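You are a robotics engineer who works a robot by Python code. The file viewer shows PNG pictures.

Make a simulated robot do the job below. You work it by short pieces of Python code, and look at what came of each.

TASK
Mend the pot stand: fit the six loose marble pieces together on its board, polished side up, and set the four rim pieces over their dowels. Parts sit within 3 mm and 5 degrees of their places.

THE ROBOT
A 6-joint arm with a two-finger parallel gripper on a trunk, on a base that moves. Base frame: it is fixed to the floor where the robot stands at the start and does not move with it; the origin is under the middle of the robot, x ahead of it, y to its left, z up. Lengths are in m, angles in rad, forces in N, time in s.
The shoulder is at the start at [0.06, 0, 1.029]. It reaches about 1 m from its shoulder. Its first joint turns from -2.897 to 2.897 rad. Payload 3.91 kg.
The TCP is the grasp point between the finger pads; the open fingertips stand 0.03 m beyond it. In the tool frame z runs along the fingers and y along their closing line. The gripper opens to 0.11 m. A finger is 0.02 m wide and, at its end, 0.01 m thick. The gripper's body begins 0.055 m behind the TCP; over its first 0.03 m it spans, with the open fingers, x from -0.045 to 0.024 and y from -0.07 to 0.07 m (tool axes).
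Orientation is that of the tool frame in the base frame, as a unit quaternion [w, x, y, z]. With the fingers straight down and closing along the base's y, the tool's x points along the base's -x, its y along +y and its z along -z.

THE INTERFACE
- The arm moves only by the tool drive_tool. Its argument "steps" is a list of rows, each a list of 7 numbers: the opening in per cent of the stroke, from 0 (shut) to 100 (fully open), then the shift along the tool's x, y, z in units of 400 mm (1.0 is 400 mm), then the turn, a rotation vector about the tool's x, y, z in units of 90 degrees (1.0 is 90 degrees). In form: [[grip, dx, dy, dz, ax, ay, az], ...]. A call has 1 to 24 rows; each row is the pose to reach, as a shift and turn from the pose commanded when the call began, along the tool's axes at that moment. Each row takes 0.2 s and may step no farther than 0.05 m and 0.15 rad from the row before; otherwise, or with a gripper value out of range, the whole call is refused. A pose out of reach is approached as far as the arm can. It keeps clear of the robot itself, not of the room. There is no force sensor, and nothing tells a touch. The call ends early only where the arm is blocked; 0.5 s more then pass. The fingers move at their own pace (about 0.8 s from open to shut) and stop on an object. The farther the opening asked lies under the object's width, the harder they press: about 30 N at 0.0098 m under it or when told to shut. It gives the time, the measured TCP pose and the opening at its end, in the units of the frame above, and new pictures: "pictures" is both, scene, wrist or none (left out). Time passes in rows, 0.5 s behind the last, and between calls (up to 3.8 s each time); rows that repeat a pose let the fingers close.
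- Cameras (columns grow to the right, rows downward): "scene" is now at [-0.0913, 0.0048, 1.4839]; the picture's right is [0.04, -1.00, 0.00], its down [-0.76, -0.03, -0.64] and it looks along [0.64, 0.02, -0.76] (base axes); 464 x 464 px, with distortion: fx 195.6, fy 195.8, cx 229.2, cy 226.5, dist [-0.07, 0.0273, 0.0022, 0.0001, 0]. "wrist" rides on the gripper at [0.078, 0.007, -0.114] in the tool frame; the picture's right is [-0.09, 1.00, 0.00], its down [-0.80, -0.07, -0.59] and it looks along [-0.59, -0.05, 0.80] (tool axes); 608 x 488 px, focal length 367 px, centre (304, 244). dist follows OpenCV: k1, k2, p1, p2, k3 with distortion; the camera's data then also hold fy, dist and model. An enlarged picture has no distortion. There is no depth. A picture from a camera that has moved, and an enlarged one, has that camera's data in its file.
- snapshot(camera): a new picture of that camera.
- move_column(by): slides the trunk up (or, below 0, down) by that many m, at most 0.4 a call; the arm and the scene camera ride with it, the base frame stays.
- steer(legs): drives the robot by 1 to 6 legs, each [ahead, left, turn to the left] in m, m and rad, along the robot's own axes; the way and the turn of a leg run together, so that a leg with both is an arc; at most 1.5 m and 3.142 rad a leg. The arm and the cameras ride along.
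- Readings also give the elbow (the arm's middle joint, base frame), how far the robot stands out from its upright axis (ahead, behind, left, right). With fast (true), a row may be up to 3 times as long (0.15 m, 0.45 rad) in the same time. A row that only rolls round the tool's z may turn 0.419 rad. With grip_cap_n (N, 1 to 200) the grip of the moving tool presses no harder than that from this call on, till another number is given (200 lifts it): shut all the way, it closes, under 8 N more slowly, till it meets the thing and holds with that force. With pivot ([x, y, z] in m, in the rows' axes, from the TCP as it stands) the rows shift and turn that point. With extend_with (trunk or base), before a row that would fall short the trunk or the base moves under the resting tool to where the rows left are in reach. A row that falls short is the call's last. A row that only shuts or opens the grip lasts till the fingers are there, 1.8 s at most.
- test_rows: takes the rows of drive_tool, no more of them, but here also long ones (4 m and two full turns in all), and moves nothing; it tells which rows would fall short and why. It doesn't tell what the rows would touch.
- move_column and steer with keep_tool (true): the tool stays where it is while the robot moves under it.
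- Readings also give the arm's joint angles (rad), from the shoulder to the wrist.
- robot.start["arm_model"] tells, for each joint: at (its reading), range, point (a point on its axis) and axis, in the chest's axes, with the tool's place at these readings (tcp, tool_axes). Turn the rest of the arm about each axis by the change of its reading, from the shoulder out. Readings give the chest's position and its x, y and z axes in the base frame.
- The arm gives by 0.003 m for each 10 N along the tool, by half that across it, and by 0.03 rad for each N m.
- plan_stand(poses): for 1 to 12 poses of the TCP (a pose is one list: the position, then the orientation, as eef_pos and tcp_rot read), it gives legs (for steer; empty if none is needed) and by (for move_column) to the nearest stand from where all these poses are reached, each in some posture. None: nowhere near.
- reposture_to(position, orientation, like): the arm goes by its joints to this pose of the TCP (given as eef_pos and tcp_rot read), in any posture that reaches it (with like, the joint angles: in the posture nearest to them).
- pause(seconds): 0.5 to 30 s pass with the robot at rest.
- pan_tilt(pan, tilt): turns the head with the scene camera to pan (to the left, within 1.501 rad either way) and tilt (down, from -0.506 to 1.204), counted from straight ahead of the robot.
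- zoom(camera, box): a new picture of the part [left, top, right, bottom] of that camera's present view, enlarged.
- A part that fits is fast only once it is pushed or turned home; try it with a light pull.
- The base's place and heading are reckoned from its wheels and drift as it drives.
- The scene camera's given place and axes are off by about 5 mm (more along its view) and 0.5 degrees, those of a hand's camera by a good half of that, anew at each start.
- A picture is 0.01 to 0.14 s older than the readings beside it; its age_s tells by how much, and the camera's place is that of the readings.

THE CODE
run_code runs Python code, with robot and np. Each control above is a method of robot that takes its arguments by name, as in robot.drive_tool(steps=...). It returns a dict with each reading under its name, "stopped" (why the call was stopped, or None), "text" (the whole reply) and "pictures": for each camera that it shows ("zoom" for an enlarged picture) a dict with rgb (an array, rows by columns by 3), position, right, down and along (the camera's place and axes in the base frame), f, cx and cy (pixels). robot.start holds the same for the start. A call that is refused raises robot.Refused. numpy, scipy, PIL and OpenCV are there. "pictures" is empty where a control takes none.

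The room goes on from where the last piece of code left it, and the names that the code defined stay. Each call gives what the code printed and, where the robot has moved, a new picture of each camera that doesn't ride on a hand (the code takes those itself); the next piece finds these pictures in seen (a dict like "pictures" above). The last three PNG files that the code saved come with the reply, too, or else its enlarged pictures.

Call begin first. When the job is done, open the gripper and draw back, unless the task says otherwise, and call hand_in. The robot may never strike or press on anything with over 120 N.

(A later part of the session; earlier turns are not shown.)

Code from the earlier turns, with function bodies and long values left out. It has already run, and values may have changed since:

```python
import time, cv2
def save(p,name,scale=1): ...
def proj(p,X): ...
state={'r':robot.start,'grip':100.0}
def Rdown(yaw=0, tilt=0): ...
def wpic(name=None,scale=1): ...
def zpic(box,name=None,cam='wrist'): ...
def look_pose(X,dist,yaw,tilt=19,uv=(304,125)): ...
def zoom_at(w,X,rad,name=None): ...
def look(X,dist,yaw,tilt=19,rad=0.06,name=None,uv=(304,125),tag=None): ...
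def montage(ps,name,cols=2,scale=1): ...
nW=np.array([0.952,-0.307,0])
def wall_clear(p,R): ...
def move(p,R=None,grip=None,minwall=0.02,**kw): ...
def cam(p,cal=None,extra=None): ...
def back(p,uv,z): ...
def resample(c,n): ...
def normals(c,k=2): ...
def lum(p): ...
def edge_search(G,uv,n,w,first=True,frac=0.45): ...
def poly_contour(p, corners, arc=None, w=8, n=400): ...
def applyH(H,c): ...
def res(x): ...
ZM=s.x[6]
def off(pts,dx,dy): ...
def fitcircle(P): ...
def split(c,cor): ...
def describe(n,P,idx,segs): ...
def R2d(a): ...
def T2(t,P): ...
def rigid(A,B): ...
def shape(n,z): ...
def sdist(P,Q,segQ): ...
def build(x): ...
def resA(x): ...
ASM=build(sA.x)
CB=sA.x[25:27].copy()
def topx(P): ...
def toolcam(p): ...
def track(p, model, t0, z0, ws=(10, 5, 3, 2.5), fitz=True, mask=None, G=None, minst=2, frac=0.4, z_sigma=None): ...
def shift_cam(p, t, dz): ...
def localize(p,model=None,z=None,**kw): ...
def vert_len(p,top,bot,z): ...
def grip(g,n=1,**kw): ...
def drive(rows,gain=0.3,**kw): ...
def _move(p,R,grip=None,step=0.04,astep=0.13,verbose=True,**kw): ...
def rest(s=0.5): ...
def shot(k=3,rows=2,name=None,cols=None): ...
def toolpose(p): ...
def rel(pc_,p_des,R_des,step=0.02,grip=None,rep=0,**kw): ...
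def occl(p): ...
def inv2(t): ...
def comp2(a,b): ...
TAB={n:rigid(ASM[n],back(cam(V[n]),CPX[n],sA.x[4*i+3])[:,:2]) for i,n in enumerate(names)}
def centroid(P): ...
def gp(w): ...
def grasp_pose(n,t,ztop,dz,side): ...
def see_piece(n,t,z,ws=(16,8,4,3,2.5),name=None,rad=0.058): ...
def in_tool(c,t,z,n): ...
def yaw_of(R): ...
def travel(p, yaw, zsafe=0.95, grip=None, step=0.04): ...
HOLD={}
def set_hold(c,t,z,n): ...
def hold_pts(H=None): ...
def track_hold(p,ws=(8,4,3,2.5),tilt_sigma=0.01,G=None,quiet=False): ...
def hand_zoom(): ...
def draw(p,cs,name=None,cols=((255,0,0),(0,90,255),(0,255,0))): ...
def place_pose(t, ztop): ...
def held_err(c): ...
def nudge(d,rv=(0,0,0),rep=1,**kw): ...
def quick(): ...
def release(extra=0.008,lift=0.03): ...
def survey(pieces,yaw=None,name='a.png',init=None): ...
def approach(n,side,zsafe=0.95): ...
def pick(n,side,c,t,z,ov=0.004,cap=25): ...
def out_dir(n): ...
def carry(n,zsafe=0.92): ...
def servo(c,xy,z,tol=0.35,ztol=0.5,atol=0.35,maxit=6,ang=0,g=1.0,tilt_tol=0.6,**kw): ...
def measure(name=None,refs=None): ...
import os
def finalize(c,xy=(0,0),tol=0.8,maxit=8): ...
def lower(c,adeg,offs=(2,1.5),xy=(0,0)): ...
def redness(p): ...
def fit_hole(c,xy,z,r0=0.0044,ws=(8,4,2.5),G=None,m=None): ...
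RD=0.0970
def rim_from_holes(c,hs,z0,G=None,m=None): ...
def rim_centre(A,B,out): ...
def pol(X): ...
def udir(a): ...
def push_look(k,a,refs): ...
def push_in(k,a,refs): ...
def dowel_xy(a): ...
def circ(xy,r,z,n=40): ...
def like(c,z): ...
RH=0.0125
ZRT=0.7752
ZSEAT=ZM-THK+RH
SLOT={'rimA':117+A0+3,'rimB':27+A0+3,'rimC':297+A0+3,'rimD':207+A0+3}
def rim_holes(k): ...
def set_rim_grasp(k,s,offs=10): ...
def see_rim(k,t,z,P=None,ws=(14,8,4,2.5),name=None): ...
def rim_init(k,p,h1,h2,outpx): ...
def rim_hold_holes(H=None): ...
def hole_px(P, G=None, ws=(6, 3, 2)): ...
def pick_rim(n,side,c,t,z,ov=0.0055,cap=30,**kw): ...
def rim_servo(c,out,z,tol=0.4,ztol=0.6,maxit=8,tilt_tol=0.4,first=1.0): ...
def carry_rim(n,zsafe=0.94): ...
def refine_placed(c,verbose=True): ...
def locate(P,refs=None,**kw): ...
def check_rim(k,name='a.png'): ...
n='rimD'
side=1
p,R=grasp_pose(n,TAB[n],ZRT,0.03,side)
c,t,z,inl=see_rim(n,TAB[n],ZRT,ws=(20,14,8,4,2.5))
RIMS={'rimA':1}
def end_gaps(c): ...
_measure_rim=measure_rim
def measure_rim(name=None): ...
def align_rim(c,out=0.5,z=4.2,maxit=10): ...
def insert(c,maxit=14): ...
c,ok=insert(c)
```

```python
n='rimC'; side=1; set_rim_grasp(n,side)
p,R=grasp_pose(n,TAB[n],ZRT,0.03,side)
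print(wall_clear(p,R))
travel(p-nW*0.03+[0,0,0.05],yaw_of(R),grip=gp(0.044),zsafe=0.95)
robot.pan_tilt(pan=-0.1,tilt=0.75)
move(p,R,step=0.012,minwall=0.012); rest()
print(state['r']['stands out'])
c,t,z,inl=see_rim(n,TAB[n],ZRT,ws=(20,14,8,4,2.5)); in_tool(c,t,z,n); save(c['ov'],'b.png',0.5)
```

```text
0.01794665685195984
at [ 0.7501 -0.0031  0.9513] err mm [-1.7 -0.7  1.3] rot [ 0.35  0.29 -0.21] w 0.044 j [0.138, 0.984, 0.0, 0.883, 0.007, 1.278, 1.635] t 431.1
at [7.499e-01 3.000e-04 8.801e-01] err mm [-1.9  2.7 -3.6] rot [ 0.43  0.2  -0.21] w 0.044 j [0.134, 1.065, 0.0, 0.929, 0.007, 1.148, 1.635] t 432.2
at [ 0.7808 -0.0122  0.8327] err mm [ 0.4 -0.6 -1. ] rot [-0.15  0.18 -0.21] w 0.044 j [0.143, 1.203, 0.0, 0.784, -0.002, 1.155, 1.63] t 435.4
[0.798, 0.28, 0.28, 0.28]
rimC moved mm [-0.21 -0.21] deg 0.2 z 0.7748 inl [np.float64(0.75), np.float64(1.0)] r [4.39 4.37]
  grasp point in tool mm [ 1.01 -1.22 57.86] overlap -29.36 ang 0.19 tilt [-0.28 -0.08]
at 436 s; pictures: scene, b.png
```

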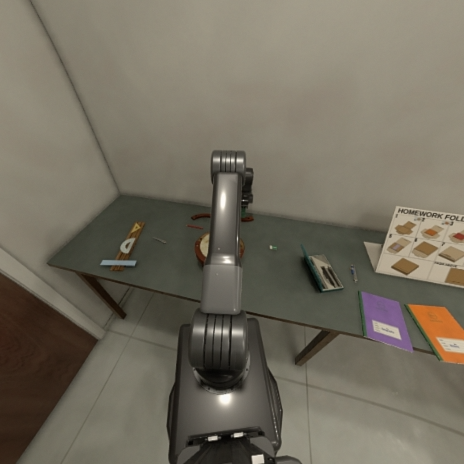

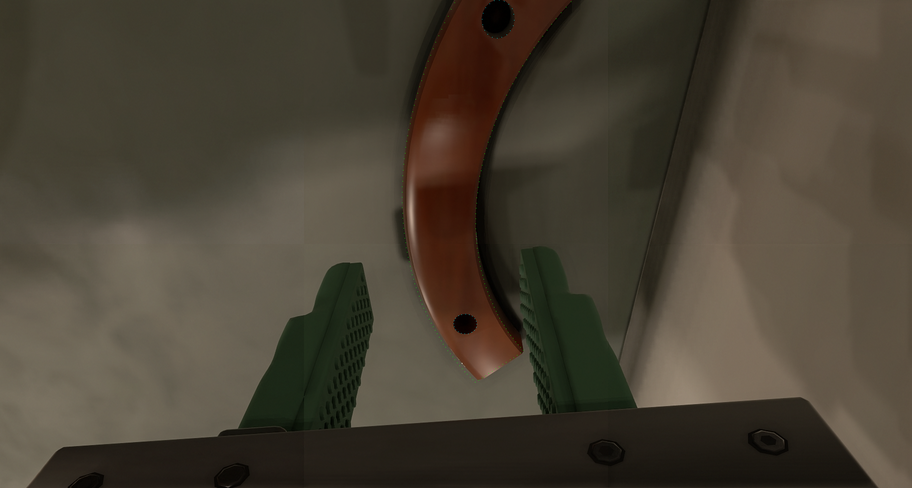

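```python
assert inl>0.6
pick_rim(n,side,c,t,z,minwall=0.012)
p0,R0=state['cmd']; move(p0-nW*0.03+[0,0,0.03],R0,step=0.015,minwall=0.012)
os.rename('a.png','b.png')
c=carry_rim(n,zsafe=0.94)
c,ok=align_rim(c); print(ok)
save(c['ov'][:,600:],'a.png',0.7)
```

```text
rel move mm [ -1.28   1.15 -25.36] deg [ 0.08 -0.28  0.19]
rimC moved mm [-0.4   0.95] deg -0.17 z 0.7746 inl [np.float64(0.94), np.float64(1.0)] r [4.41 4.37]
  grasp point in tool mm [-3.900e-01  1.000e-02  3.233e+01] overlap -3.83 ang 0.19 tilt [ 0.28 -0.12]
rel move mm [ 0.09 -0.46 -9.33] deg [0.12 0.28 0.19]
rimC moved mm [ 0.04 -0.45] deg 0.12 z 0.775 inl [np.float64(0.94), np.float64(1.0)] r [4.4  4.37]
  grasp point in tool mm [ 0.52 -0.72 22.62] overlap 5.88 ang -0.31 tilt [ 0.17 -0.16]
width 0.0232
rimC moved mm [-0.04 -0.3 ] deg -0.04 z 0.7764 inl [np.float64(0.94), np.float64(1.0)] r [4.41 4.37]
  grasp point in tool mm [-1.400e-01  1.000e-02  2.245e+01] overlap 6.05 ang -0.35 tilt [ 0.11 -0.03]
hole shift px after lift [[ 0.15960724  0.44252852]
 [ 0.02306647 -0.00070983]] [0.57, 1.0]
at [ 0.752  -0.0019  0.8498] err mm [0.6 0.2 1.7] rot [-0.03  0.01  0.13] w 0.0232 j [0.134, 1.11, 0.0, 0.937, 0.0, 1.091, 1.63] t 443.5
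at [0.5879 0.0544 0.9393] err mm [ 1.3  0.6 -0.7] rot [ 0.11  0.04 -0.1 ] w 0.0232 j [0.066, 0.667, 0.0, 1.531, 0.002, 0.944, -0.716] t 449.8
at [0.5856 0.0515 0.9003] err mm [-1.  -2.3  2.5] rot [ 0.    0.   -0.21] w 0.0232 j [0.072, 0.733, 0.0, 1.564, 0.002, 0.843, -0.719] t 450.6
  rim: out [1.33 1.51] along [-1.73 -1.73] bottom over dowel top [14.9  14.87] deg -0.1 marble gap 0.83 tip 21.32 | in hand px [[0.2, 0.0], [0.2, -0.1]] [0.53, 1.0]
       end gaps {'rimD': 0.64}
 nudge [  1.07   1.53 -10.15] [0 0 0]
  rim: out [0.42 0.68] along [0.84 0.84] bottom over dowel top [4.92 5.17] deg -0.15 marble gap 0.31 tip 11.54 | in hand px [[-0.1, 0.0], [0.2, -0.0]] [0.56, 1.0]
       end gaps {'rimD': 1.81}
 nudge [-0.5  -0.22 -0.55] [0 0 0]
  rim: out [-0.07  0.18] along [-0.14 -0.14] bottom over dowel top [4.1  4.42] deg -0.15 marble gap 0.62 tip 10.77 | in hand px [[0.0, -0.3], [0.2, -0.1]] [0.58, 1.0]
       end gaps {'rimD': 0.77}
 nudge [ 0.21 -0.22 -0.04] [0 0 0]
  rim: out [0.85 1.08] along [-0.81 -0.81] bottom over dowel top [4.42 4.58] deg -0.14 marble gap 1.17 tip 10.97 | in hand px [[-0.0, -0.6], [0.2, -0.1]] [0.51, 1.0]
       end gaps {'rimD': 0.94}
 nudge [ 0.33  0.51 -0.19] [0 0 0]
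  rim: out [-0.08  0.19] along [0.05 0.05] bottom over dowel top [3.63 3.63] deg -0.16 marble gap 0.49 tip 10.1 | in hand px [[-0.1, -0.3], [0.2, -0.1]] [0.54, 1.0]
       end gaps {'rimD': 0.9}
 nudge [ 0.1  -0.27  0.37] [0 0 0]
  rim: out [0.48 0.7 ] along [0.8 0.8] bottom over dowel top [3.38 3.56] deg -0.13 marble gap 0.39 tip 9.94 | in hand px [[-0.3, 0.0], [0.3, -0.1]] [0.54, 1.0]
       end gaps {'rimD': 1.82}
 nudge [-0.49 -0.18  0.47] [0 0 0]
  rim: out [0.87 1.16] along [0.22 0.22] bottom over dowel top [3.86 4.05] deg -0.17 marble gap 1.06 tip 10.45 | in hand px [[-0.2, -0.3], [0.3, -0.1]] [0.58, 1.0]
       end gaps {'rimD': 1.69}
 nudge [-0.28  0.23  0.16] [0 0 0]
  rim: out [0.43 0.7 ] along [-0.8 -0.8] bottom over dowel top [4.35 4.33] deg -0.16 marble gap 0.91 tip 10.8 | in hand px [[-0.2, -0.8], [0.2, -0.1]] [0.53, 1.0]
       end gaps {'rimD': 0.66}
 nudge [ 0.44  0.27 -0.09] [0 0 0]
  rim: out [0.12 0.38] along [0.47 0.47] bottom over dowel top [4.29 4.37] deg -0.15 marble gap 0.34 tip 10.8 | in hand px [[-0.4, -0.2], [0.3, -0.1]] [0.54, 1.0]
       end gaps {'rimD': 1.33}
 nudge [-0.2  -0.28 -0.09] [0 0 0]
  rim: out [0.13 0.39] along [0.47 0.47] bottom over dowel top [4.33 4.41] deg -0.15 marble gap 0.35 tip 10.84 | in hand px [[-0.4, -0.2], [0.3, -0.1]] [0.56, 1.0]
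       end gaps {'rimD': 1.34}
 nudge [-0.2  -0.28 -0.11] [0 0 0]
  rim: out [1.03 1.26] along [-0.22 -0.22] bottom over dowel top [3.57 3.53] deg -0.14 marble gap 1.48 tip 10.0 | in hand px [[-0.3, -0.5], [0.3, -0.1]] [0.56, 1.0]
       end gaps {'rimD': 1.49}
False
at 462 s; pictures: scene, b.png, a.png
```

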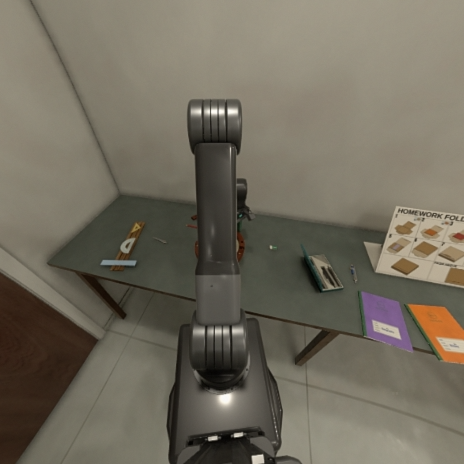

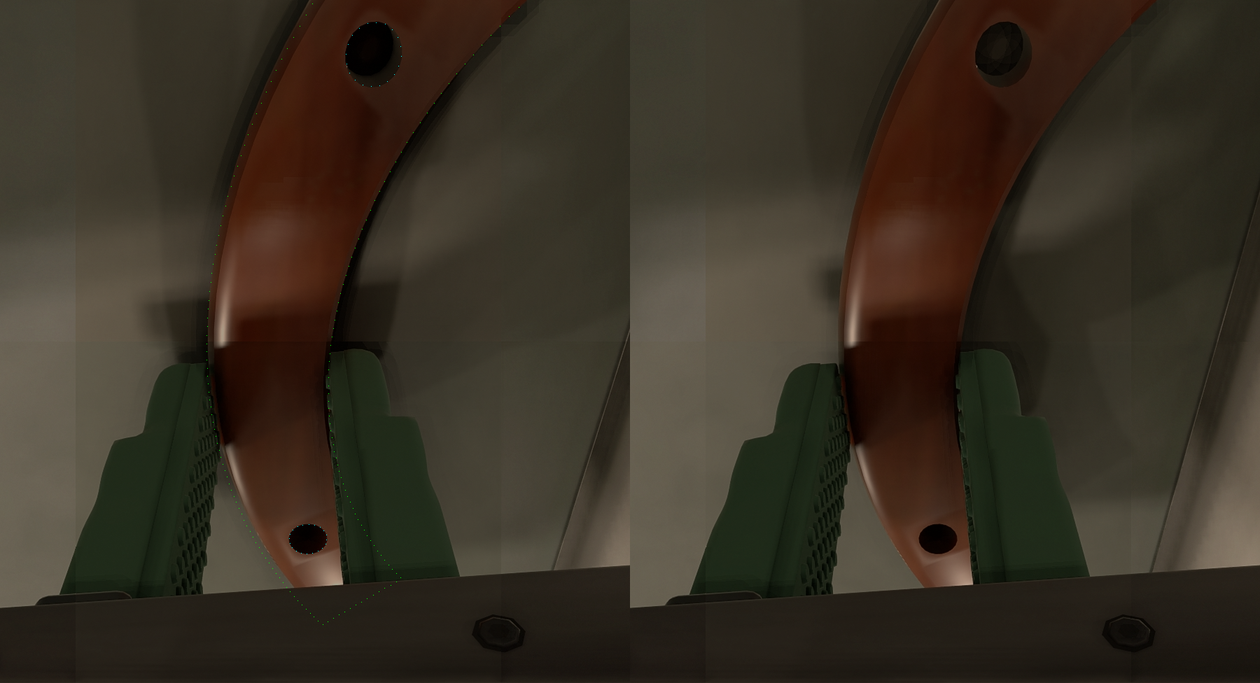

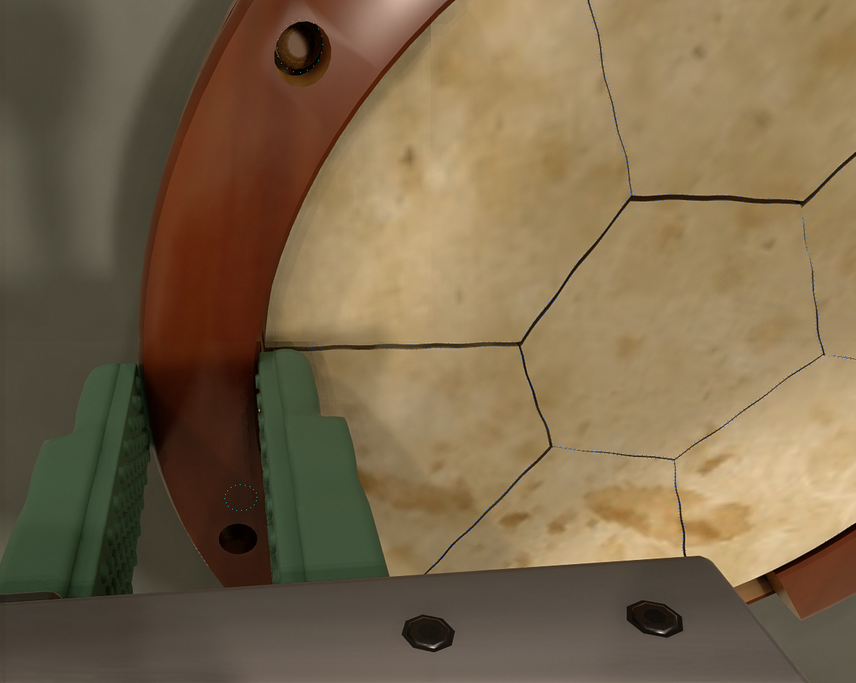

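```python
nudge(np.r_[-udir(SLOT[n])*0.35,-2.2]); c=measure_rim()
c,ok=insert(c); print(ok)
if ok:
    release(extra=0.008,lift=0.03); cc=check_rim(n); RIMS[n]=1
else: save(c['ov'][:,600:],'a.png',0.7)
```

```text
rim: out [0.21 0.47] along [0.14 0.14] bottom over dowel top [2.46 2.48] deg -0.15 marble gap 0.63 tip 8.93 | in hand px [[-0.4, -0.5], [0.3, -0.1]] [0.57, 1.0]
       end gaps {'rimD': 1.17}
 nudge [-0.02 -0.08] -1.37
  rim: out [0.26 0.52] along [-0.03 -0.03] bottom over dowel top [0.68 0.7 ] deg -0.15 marble gap 0.79 tip 7.15 | in hand px [[-0.4, -0.3], [0.3, -0.1]] [0.62, 1.0]
       end gaps {'rimD': 1.08}
 nudge [ 0.03 -0.03] -2.2
  rim: out [0.28 0.6 ] along [-0.26 -0.26] bottom over dowel top [-1.94 -1.8 ] deg -0.19 marble gap 0.95 tip 4.62 | in hand px [[-0.5, -0.4], [0.3, -0.1]] [0.61, 1.0]
       end gaps {'rimD': 0.94}
 nudge [0.03 0.17] -2.2
  rim: out [0.35 0.57] along [-0.3 -0.3] bottom over dowel top [-3.91 -3.71] deg -0.13 marble gap 1.05 tip 2.67 | in hand px [[-0.5, -0.5], [0.3, -0.1]] [0.62, 1.0]
       end gaps {'rimD': 0.95}
 nudge [0.04 0.18] -1.67
  rim: out [0.32 0.64] along [-0.58 -0.58] bottom over dowel top [-5.55 -5.41] deg -0.19 marble gap 1.03 tip 1.0 | in hand px [[-0.6, -0.3], [0.3, -0.1]] [0.64, 0.97]
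       end gaps {'rimD': 0.74}
True
rimC hole off mm [ 0.29 -0.14] r 4.44 inl 0.92 view deg 7 height if centred -0.56
rimC hole off mm [0.71 0.08] r 4.43 inl 0.72 view deg 33 height if centred 0.97
at 470 s; pictures: scene, a.png
```

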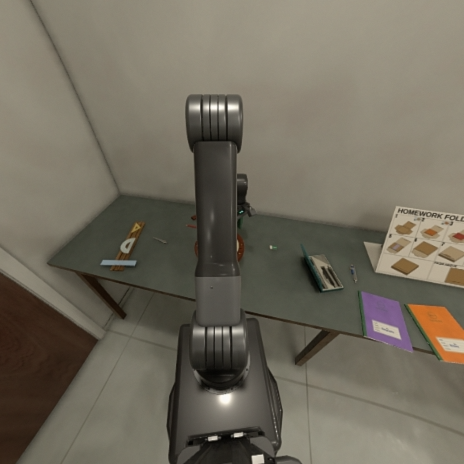

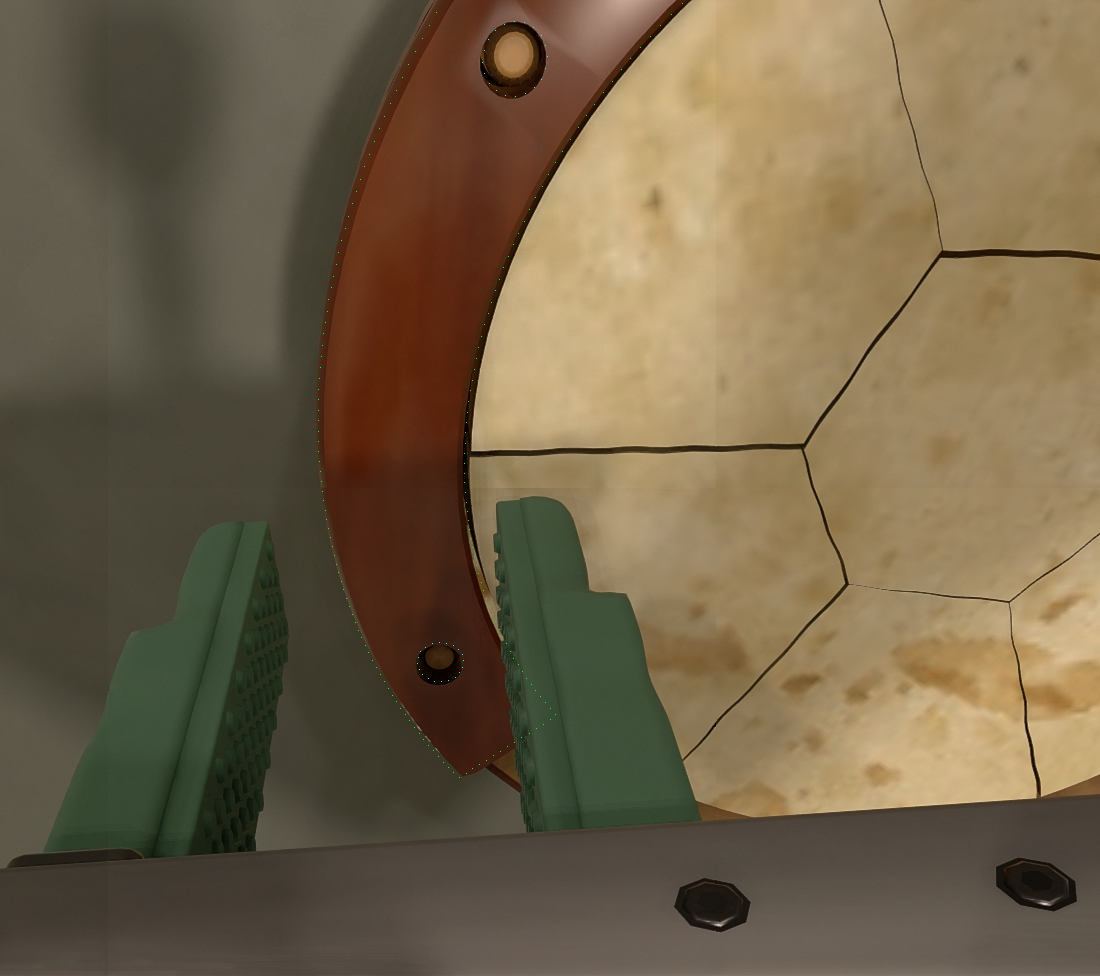

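```python
robot.pan_tilt(pan=0.0,tilt=0.9)
X=np.r_[CB+udir(27)*0.045,ZM]
p,R=look_pose(X,0.25,27,tilt=0,uv=(304,110))
travel(p,27,grip=100)
P=shot(); c=locate(P,None,held=False)
def ortho(c,centre,half,z,res=0.0001,up=0):
    N=int(2*half/res); g=(np.arange(N)-N/2)*res; xx,yy=np.meshgrid(g,g)
    Wp=centre+np.outer(-yy.ravel(),udir(up))+np.outer(-xx.ravel(),udir(up+90))
    uv=proj(c,np.c_[Wp,np.full(len(Wp),z)]).astype('f4')
    im=cv2.remap(c['rgb'],uv[:,0].reshape(N,N),uv[:,1].reshape(N,N),cv2.INTER_CUBIC)
    f=lambda Q:np.stack([N/2-((Q-centre)@udir(up+90))/res,N/2-((Q-centre)@udir(up))/res],1)
    return im,f
ims=[]
for a in(72,-18):
    im,f=ortho(c,CB+RD*udir(a),0.018,ZSEAT,res=0.00006,up=a); im=np.clip(im*1.6,0,255).astype('u1')
    for k in SLOT:
        for u,v in f(resample(ASM[k],600)): cv2.circle(im,(int(round(u)),int(round(v))),1,(0,255,0) if k!='rimB' else (0,255,255),-1)
    ims.append(im)
montage(ims,'b.png'); save(P['rgb'][:,300:1500],'a.png',0.7)
```

```text
at [0.5754 0.1601 0.9753] err mm [-2.2  3.4 -1.6] rot [0.   0.   0.18] w 0.1102 j [-0.155, 0.572, 0.0, 1.569, 0.002, 0.998, -0.319] t 473.6
loc: shift [-0.62 -3.13] deg -0.0 dz -0.99 inl 1389 of 1673
at 474 s; pictures: scene, b.png, a.png
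```

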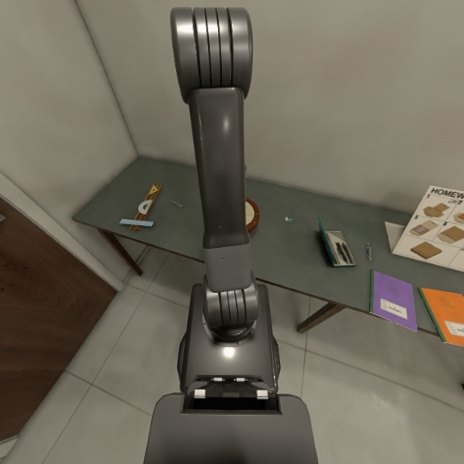

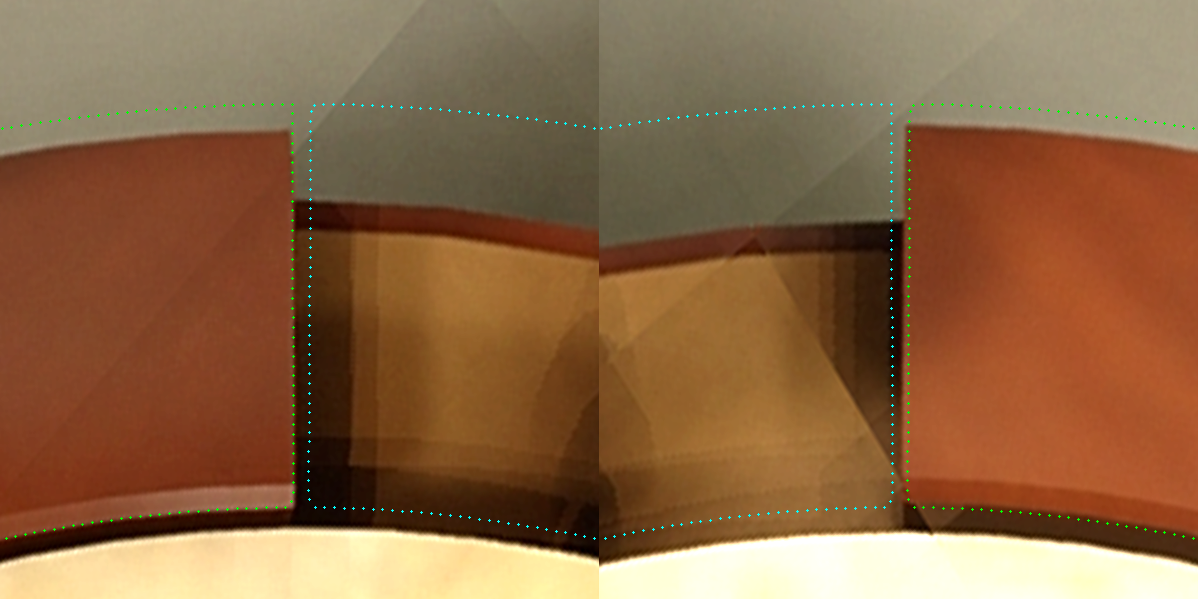

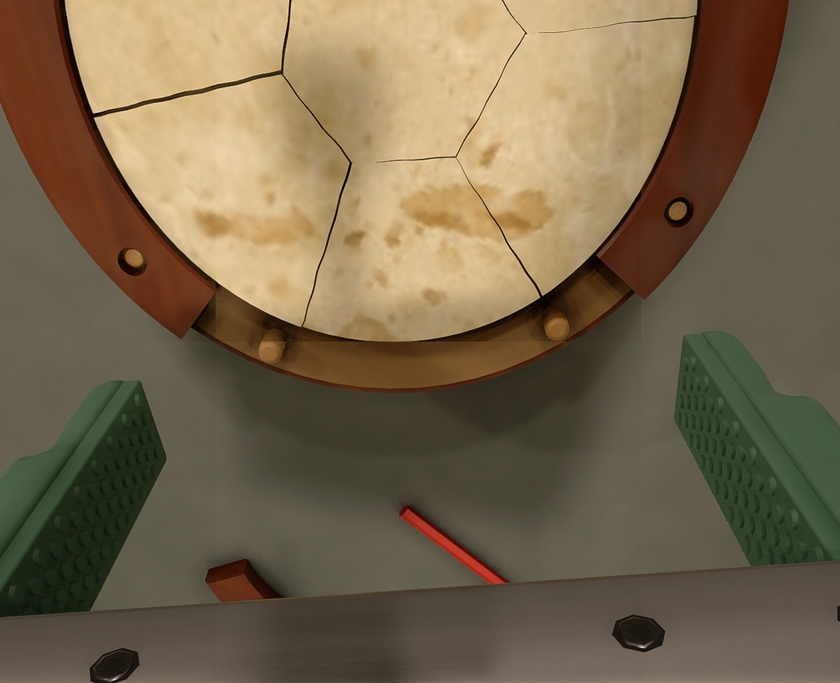

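```python
n='rimB'; side=1; set_rim_grasp(n,side)
p,R=grasp_pose(n,TAB[n],ZRT,0.03,side)
travel(p,yaw_of(R),grip=gp(0.046),zsafe=0.95)
c,t,z,inl=see_rim(n,TAB[n],ZRT,ws=(20,14,8,4,2.5)); in_tool(c,t,z,n)
assert inl>0.6
pick_rim(n,side,c,t,z)
os.rename('a.png','b.png')
RIMS={'rimA':1,'rimC':1,'rimD':1}
c=carry_rim(n,zsafe=0.94)
c,ok=align_rim(c,out=0.8,maxit=7); print(ok)
save(c['ov'][:,600:],'a.png',0.7)
```

```text
at [0.8341 0.2212 0.9509] err mm [1.6 1.7 0.9] rot [-0.02  0.32  0.39] w 0.0455 j [-0.183, 1.168, 0.0, 0.504, 0.0, 1.47, -1.497] t 476.6
at [0.8338 0.2221 0.8324] err mm [ 1.3  2.6 -1.3] rot [-0.09  0.08  0.07] w 0.0455 j [-0.185, 1.293, 0.0, 0.581, 0.0, 1.267, -1.494] t 478.1
rimB moved mm [ 2.22 -1.71] deg -0.07 z 0.7744 inl [np.float64(0.56), np.float64(1.0)] r [4.41 4.37]
  grasp point in tool mm [ 4.34 -1.21 57.74] overlap -29.24 ang -0.29 tilt [-0.06  0.09]
Traceback (most recent call last):
  File "code68", line 6, in <module>
    assert inl>0.6
           ^^^^^^^
AssertionError
at 479 s; pictures: scene, 1977_zoom.png, 1978_zoom.png, 1979_zoom.png
```

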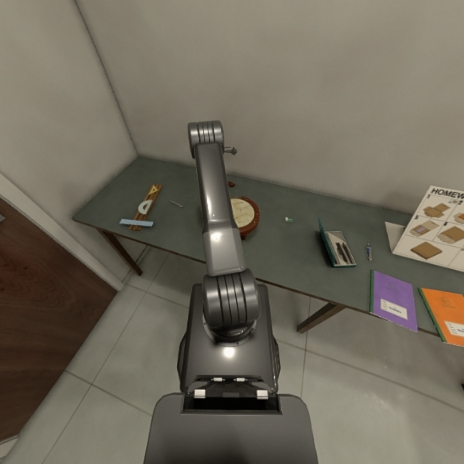

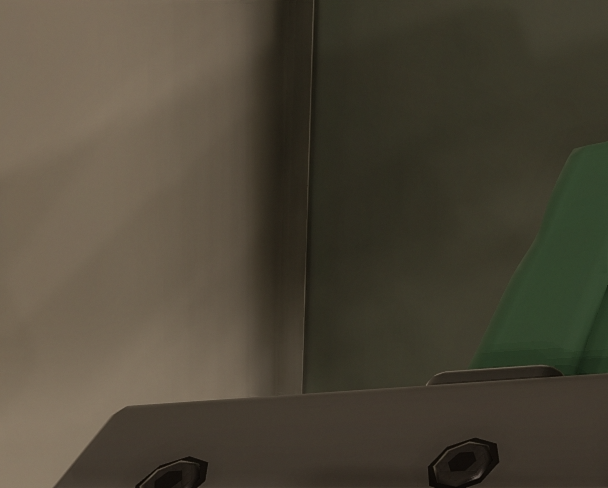

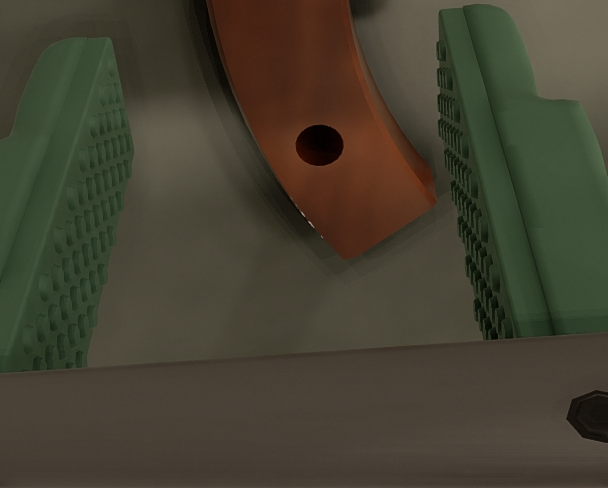

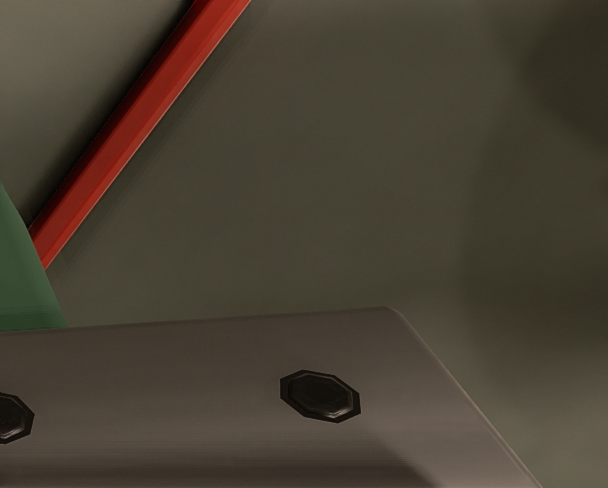

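```python
rel(c,*grasp_pose(n,t,z,0.02,side))
c,t,z,inl=see_rim(n,t,z); in_tool(c,t,z,n)
assert inl>0.6
pick_rim(n,side,c,t,z)
os.rename('a.png','b.png')
RIMS={'rimA':1,'rimC':1,'rimD':1}
c=carry_rim(n,zsafe=0.94)
c,ok=align_rim(c,out=0.8,maxit=7); print(ok)
save(c['ov'][:,600:],'a.png',0.7)
```

```text
rel move mm [ 1.62 -4.09 -9.25] deg [-0.09 -0.06 -0.29]
rimB moved mm [0.33 0.36] deg -0.06 z 0.7764 inl [np.float64(0.97), np.float64(1.0)] r [4.4  4.37]
  grasp point in tool mm [-0.3  -0.24 50.02] overlap -21.52 ang -0.0 tilt [ 0.05 -0.03]
rel move mm [  0.26   0.3  -17.52] deg [ 0.03  0.05 -0.  ]
rimB moved mm [-0.44 -1.84] deg 0.05 z 0.7756 inl [np.float64(0.97), np.float64(1.0)] r [4.41 4.38]
  grasp point in tool mm [ 0.15  0.17 33.14] overlap -4.64 ang -0.0 tilt [ 0.17 -0.05]
rel move mm [ -0.05  -0.2  -10.14] deg [ 0.05  0.17 -0.  ]
rimB moved mm [0.13 1.67] deg 0.02 z 0.7744 inl [np.float64(1.0), np.float64(1.0)] r [4.41 4.37]
  grasp point in tool mm [-1.99 -0.35 21.01] overlap 7.49 ang -0.01 tilt [ 0.21 -0.1 ]
rel move mm [0.22 1.98 1.98] deg [ 0.1   0.21 -0.01]
rimB moved mm [-0.28 -0.5 ] deg -0.04 z 0.7746 inl [np.float64(1.0), np.float64(1.0)] r [4.41 4.37]
  grasp point in tool mm [-0.66 -0.27 24.1 ] overlap 4.4 ang -0.01 tilt [-0.4  -0.13]
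rel move mm [ 0.03  0.63 -1.11] deg [ 0.13 -0.4  -0.01]
rimB moved mm [-0.3  -1.22] deg -0.05 z 0.7755 inl [np.float64(0.97), np.float64(1.0)] r [4.41 4.37]
  grasp point in tool mm [ 0.09 -0.13 22.51] overlap 5.99 ang -0.01 tilt [0.06 0.35]
width 0.023
rimB moved mm [0.04 1.37] deg 0.08 z 0.7758 inl [np.float64(0.99), np.float64(1.0)] r [4.4  4.38]
  grasp point in tool mm [-4.300e-01  1.000e-02  2.228e+01] overlap 6.22 ang 0.04 tilt [0.12 0.46]
hole shift px after lift [[ 0.20662167  0.12164026]
 [ 0.0288649  -0.00538911]] [0.75, 1.0]
at [0.6085 0.189  0.939 ] err mm [ 2.2 -0.1 -1. ] rot [0.1  0.2  0.01] w 0.023 j [-0.204, 0.691, 0.0, 1.489, 0.003, 0.963, -2.012] t 491.7
at [0.607  0.1909 0.8987] err mm [0.7 1.8 1.1] rot [0.26 0.   0.01] w 0.023 j [-0.204, 0.756, 0.0, 1.525, 0.002, 0.859, -2.011] t 492.5
  rim: out [1.3  1.24] along [0.71 0.71] bottom over dowel top [13.59 13.04] deg 0.04 marble gap 1.35 tip 19.51 | in hand px [[0.3, -0.6], [0.0, -0.2]] [0.69, 1.0]
       end gaps {'rimA': 1.28, 'rimC': 2.31}
 nudge [-0.09 -0.81 -8.66] [0 0 0]
  rim: out [0.52 0.44] along [-0.76 -0.77] bottom over dowel top [3.58 2.95] deg 0.05 marble gap 0.32 tip 9.44 | in hand px [[-0.2, -0.1], [0.0, -0.2]] [0.74, 1.0]
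       end gaps {'rimA': 1.75, 'rimC': 0.72}
 nudge [-0.04  0.54  0.61] [0 0 0]
  rim: out [0.42 0.36] along [0.42 0.42] bottom over dowel top [4.79 4.16] deg 0.03 marble gap 0.9 tip 10.67 | in hand px [[0.1, -0.5], [0.0, -0.2]] [0.65, 1.0]
       end gaps {'rimA': 0.86, 'rimC': 1.48}
 nudge [ 0.36 -0.12 -0.18] [0 0 0]
  rim: out [0.42 0.36] along [0.44 0.44] bottom over dowel top [4.79 4.16] deg 0.04 marble gap 0.89 tip 10.67 | in hand px [[0.2, -0.5], [0.0, -0.2]] [0.61, 1.0]
       end gaps {'rimA': 0.84, 'rimC': 1.5}
 nudge [ 0.37 -0.13 -0.18] [0 0 0]
  rim: out [0.42 0.36] along [0.43 0.43] bottom over dowel top [4.8  4.16] deg 0.04 marble gap 0.9 tip 10.67 | in hand px [[0.1, -0.5], [0.0, -0.2]] [0.64, 1.0]
       end gaps {'rimA': 0.85, 'rimC': 1.49}
 nudge [ 0.36 -0.13 -0.18] [0 0 0]
  rim: out [1.79 1.68] along [-0.75 -0.75] bottom over dowel top [3.81 3.11] deg 0.06 marble gap 1.23 tip 9.61 | in hand px [[-0.1, -0.2], [0.0, -0.2]] [0.81, 1.0]
       end gaps {'rimA': 2.63, 'rimC': 1.62}
 nudge [-0.76  0.16  0.48] [0 0 0]
  rim: out [0.83 0.76] along [-0.02 -0.02] bottom over dowel top [3.97 3.43] deg 0.04 marble gap 1.07 tip 9.89 | in hand px [[-0.0, -0.4], [0.0, -0.2]] [0.74, 1.0]
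       end gaps {'rimA': 1.45, 'rimC': 1.46}
True
at 499 s; pictures: scene, b.png, a.png
```

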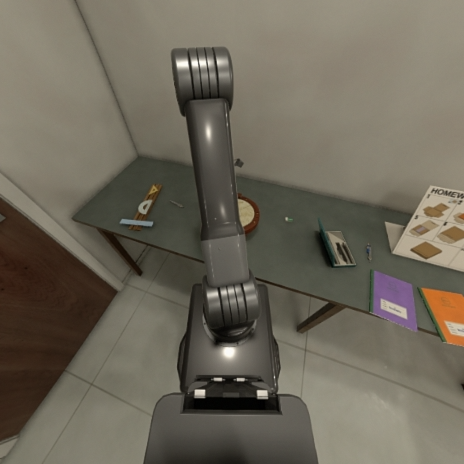

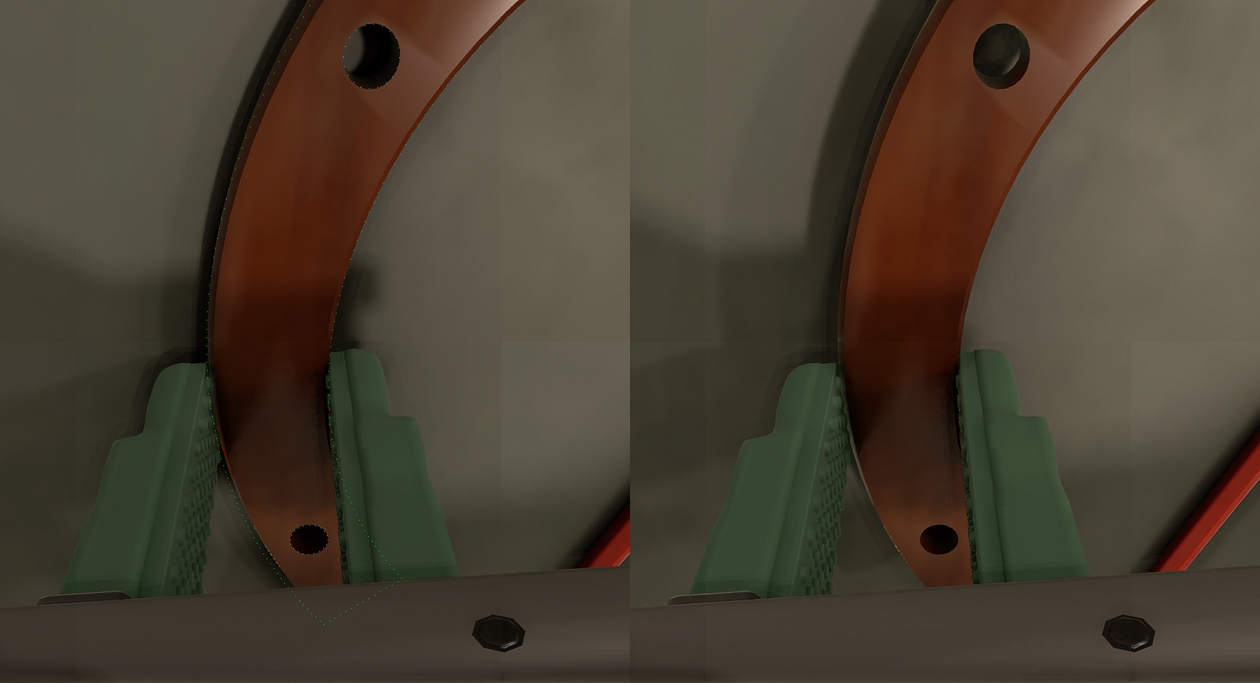

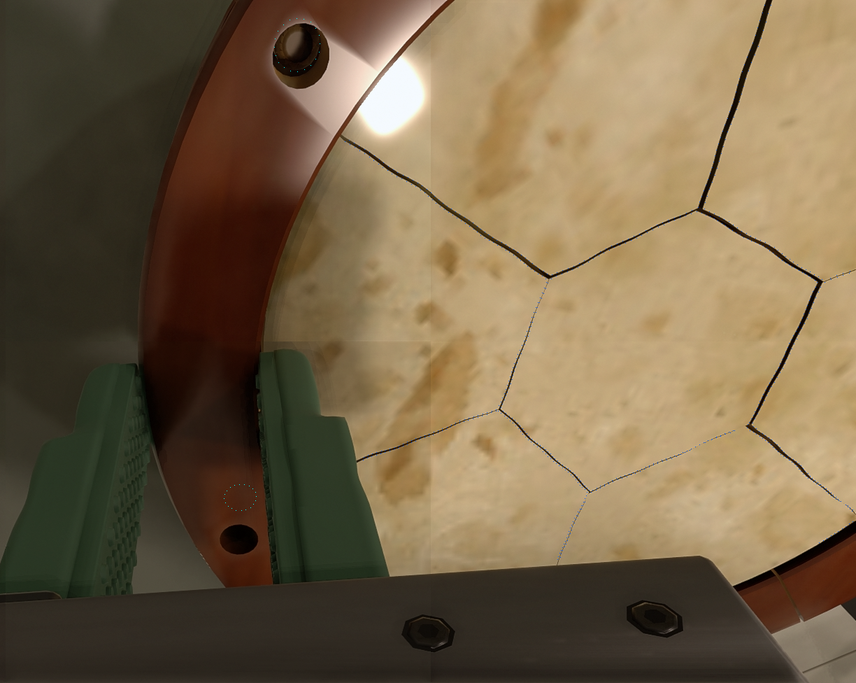

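```python
c,ok=insert(c); print(ok)
if ok:
    release(extra=0.008,lift=0.03); cc=check_rim(n); RIMS[n]=1
else: save(c['ov'][:,600:],'a.png',0.7)
```

```text
nudge [-0.11 -0.05] -2.6
  rim: out [0.36 0.3 ] along [-0.39 -0.39] bottom over dowel top [1.97 1.33] deg 0.04 marble gap 0.48 tip 7.83 | in hand px [[-0.1, -0.3], [0.1, -0.2]] [0.71, 1.0]
       end gaps {'rimA': 1.38, 'rimC': 0.87}
 nudge [-0.01  0.17] -2.2
  rim: out [0.29 0.22] along [-0.04 -0.04] bottom over dowel top [-0.   -0.59] deg 0.04 marble gap 0.65 tip 5.89 | in hand px [[-0.0, -0.3], [0.1, -0.2]] [0.67, 1.0]
       end gaps {'rimA': 1.08, 'rimC': 1.06}
 nudge [-0.06 -0.01] -2.2
  rim: out [0.35 0.25] along [0.26 0.25] bottom over dowel top [-1.67 -2.43] deg 0.06 marble gap 0.84 tip 4.1 | in hand px [[0.1, -0.4], [0.1, -0.2]] [0.68, 1.0]
       end gaps {'rimA': 0.9, 'rimC': 1.31}
 nudge [-0.03 -0.13] -2.2
  rim: out [-0.23 -0.33] along [0.21 0.21] bottom over dowel top [-4.32 -5.04] deg 0.06 marble gap 0.34 tip 1.51 | in hand px [[-0.0, -0.3], [0.1, -0.1]] [0.65, 0.92]
       end gaps {'rimA': 0.52, 'rimC': 0.86}
True
rimB hole off mm [-0.07 -0.11] r 4.44 inl 0.83 view deg 6 height if centred 0.25
rimB hole off mm [-0.22  0.44] r 4.44 inl 0.94 view deg 32 height if centred 0.77
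at 507 s; pictures: scene, a.png
```

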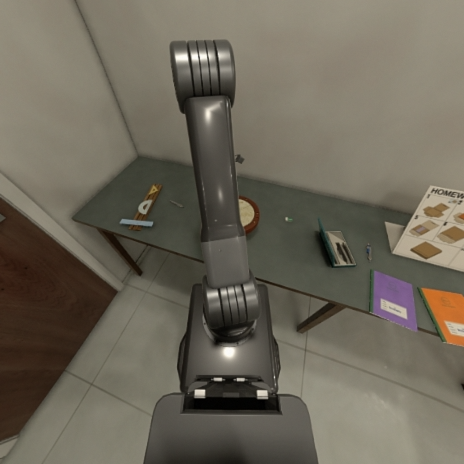

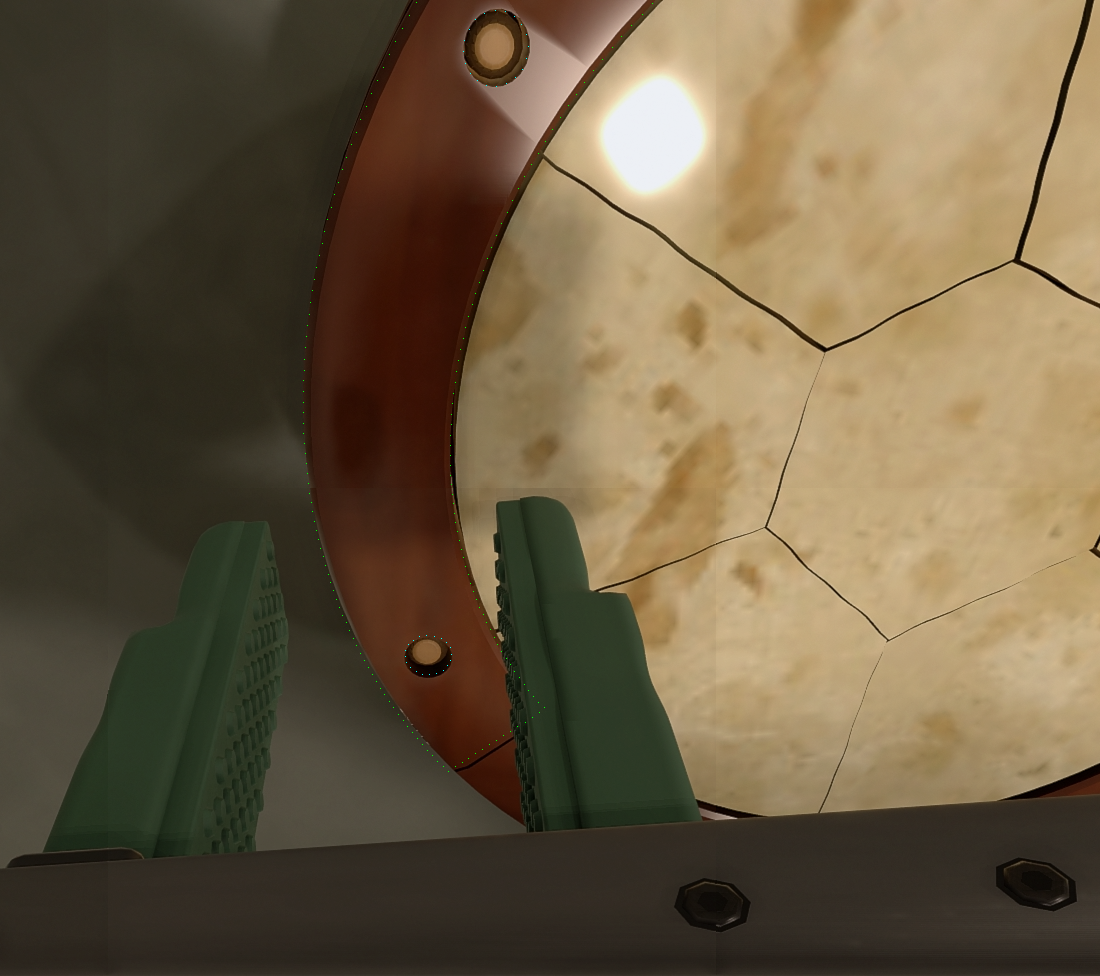

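```python
FV=[]
p,R=look_pose([*CB,ZM],0.36,-19,tilt=14,uv=(304,135))
travel(p,-19,grip=100,zsafe=1.0); move(p,R); rest()
P=shot(); c=locate(P,None,held=False); FV.append(c); save(P['rgb'][:800,450:1350],'a.png')
refine_placed(c)
ims=[]
for yaw,tilt in[(-19,-38),(71,-30),(-109,-30)]:
    p,R=look_pose([*CB,ZM],0.33,yaw,tilt=tilt,uv=(304,150))
    print(p.round(3),round(wall_clear(p,R),3))
```

```text
at [0.5443 0.1331 1.0795] err mm [ 1.9 -0.   0. ] rot [-0.13 -0.09 -0.  ] w 0.1096 j [-0.11, 0.372, 0.0, 1.527, -0.005, 1.239, 0.445] t 514.2
at [0.5443 0.133  1.08  ] err mm [ 1.9 -0.1  0.5] rot [-0.26 -0.1   0.01] w 0.1096 j [-0.065, 0.475, 0.0, 1.379, 0.091, 1.51, 0.38] t 515.6
loc: shift [ 0.   -2.17] deg -0.05 dz -1.43 inl 2597 of 2711
hex [0.06 0.22] 0.28 rmax 38.55
R3 [-0.05  0.25] -0.22 rmax 83.94
R1 [0.03 0.17] 0.43 rmax 84.05
L1 [0.37 0.15] 0.99 rmax 84.17
R2 [-0.29  0.16] -0.26 rmax 83.92
R4 [-0.44 -0.05] 0.03 rmax 84.02
[0.386 0.187 0.974] 0.536
[0.482 0.007 0.994] 0.312
[0.578 0.26  0.994] 0.297
at 516 s; pictures: scene, a.png
```

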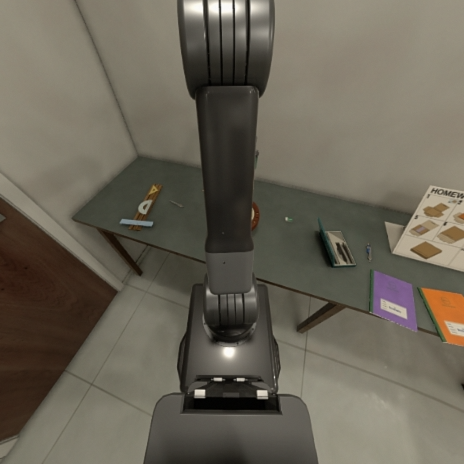

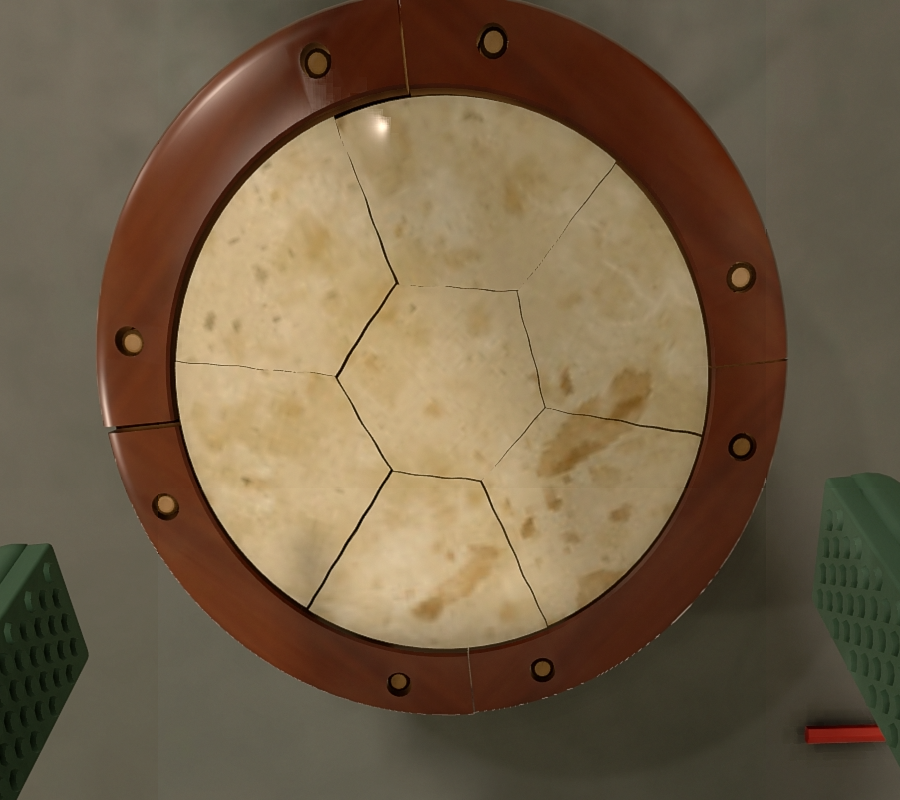

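```python
ims=[]
for yaw,tilt in[(71,-35),(-109,-35)]:
    p,R=look_pose([*CB,ZM-0.01],0.33,yaw,tilt=tilt,uv=(304,165))
    travel([p[0],p[1],1.03],yaw,zsafe=1.03); move(p,R,step=0.025); rest()
    P=shot(k=4,rows=3,cols=[0,1,2,3]); c=locate(P,None,held=False); FV.append(c)
    ims.append(np.clip(P['rgb'][130:1000,640:1800]*1.5,0,255).astype('u1'))
    move([p[0],p[1],1.03],Rdown(yaw),step=0.025)
save(ims[0],'a.png'); save(ims[1],'b.png')
```

```text
at [ 0.475  -0.0107  1.0297] err mm [-0.2 -0.1 -0.3] rot [-0.07  0.09 -0.12] w 0.1096 j [0.246, 0.363, 0.0, 1.7, -0.002, 1.08, -1.482] t 519.2
at [ 0.476  -0.0117  0.9602] err mm [ 0.8 -1.1 -1. ] rot [-0.13 -0.    0.13] w 0.1096 j [0.564, 0.578, 0.0, 1.637, 0.649, 1.171, -2.138] t 521.1
loc: shift [-1.82 -2.12] deg 0.06 dz 1.13 inl 1966 of 2751
at [ 0.4746 -0.0101  1.0299] err mm [-0.6  0.5 -0.1] rot [ 0.04 -0.25  0.04] w 0.1096 j [0.246, 0.36, 0.0, 1.705, 0.002, 1.075, -1.485] t 523.0
at [0.584  0.2786 1.0289] err mm [-0.8  1.2 -1.1] rot [-0.23  0.12  0.29] w 0.1096 j [-0.391, 0.55, 0.0, 1.428, -0.003, 1.168, 2.292] t 529.5
at [0.5859 0.2789 0.9628] err mm [1.1 1.5 1.6] rot [ 0.1  -0.01 -0.46] w 0.1096 j [-0.536, 0.833, 0.0, 1.337, -0.377, 1.468, 2.58] t 531.5
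loc: shift [-0.29 -2.65] deg -0.01 dz -1.01 inl 2096 of 2741
at [0.5854 0.2775 1.0281] err mm [ 0.6  0.1 -1.9] rot [ 0.09  0.07 -0.38] w 0.1096 j [-0.386, 0.546, 0.0, 1.429, 0.0, 1.164, 2.295] t 533.5
at 534 s; pictures: scene, a.png, b.png
```

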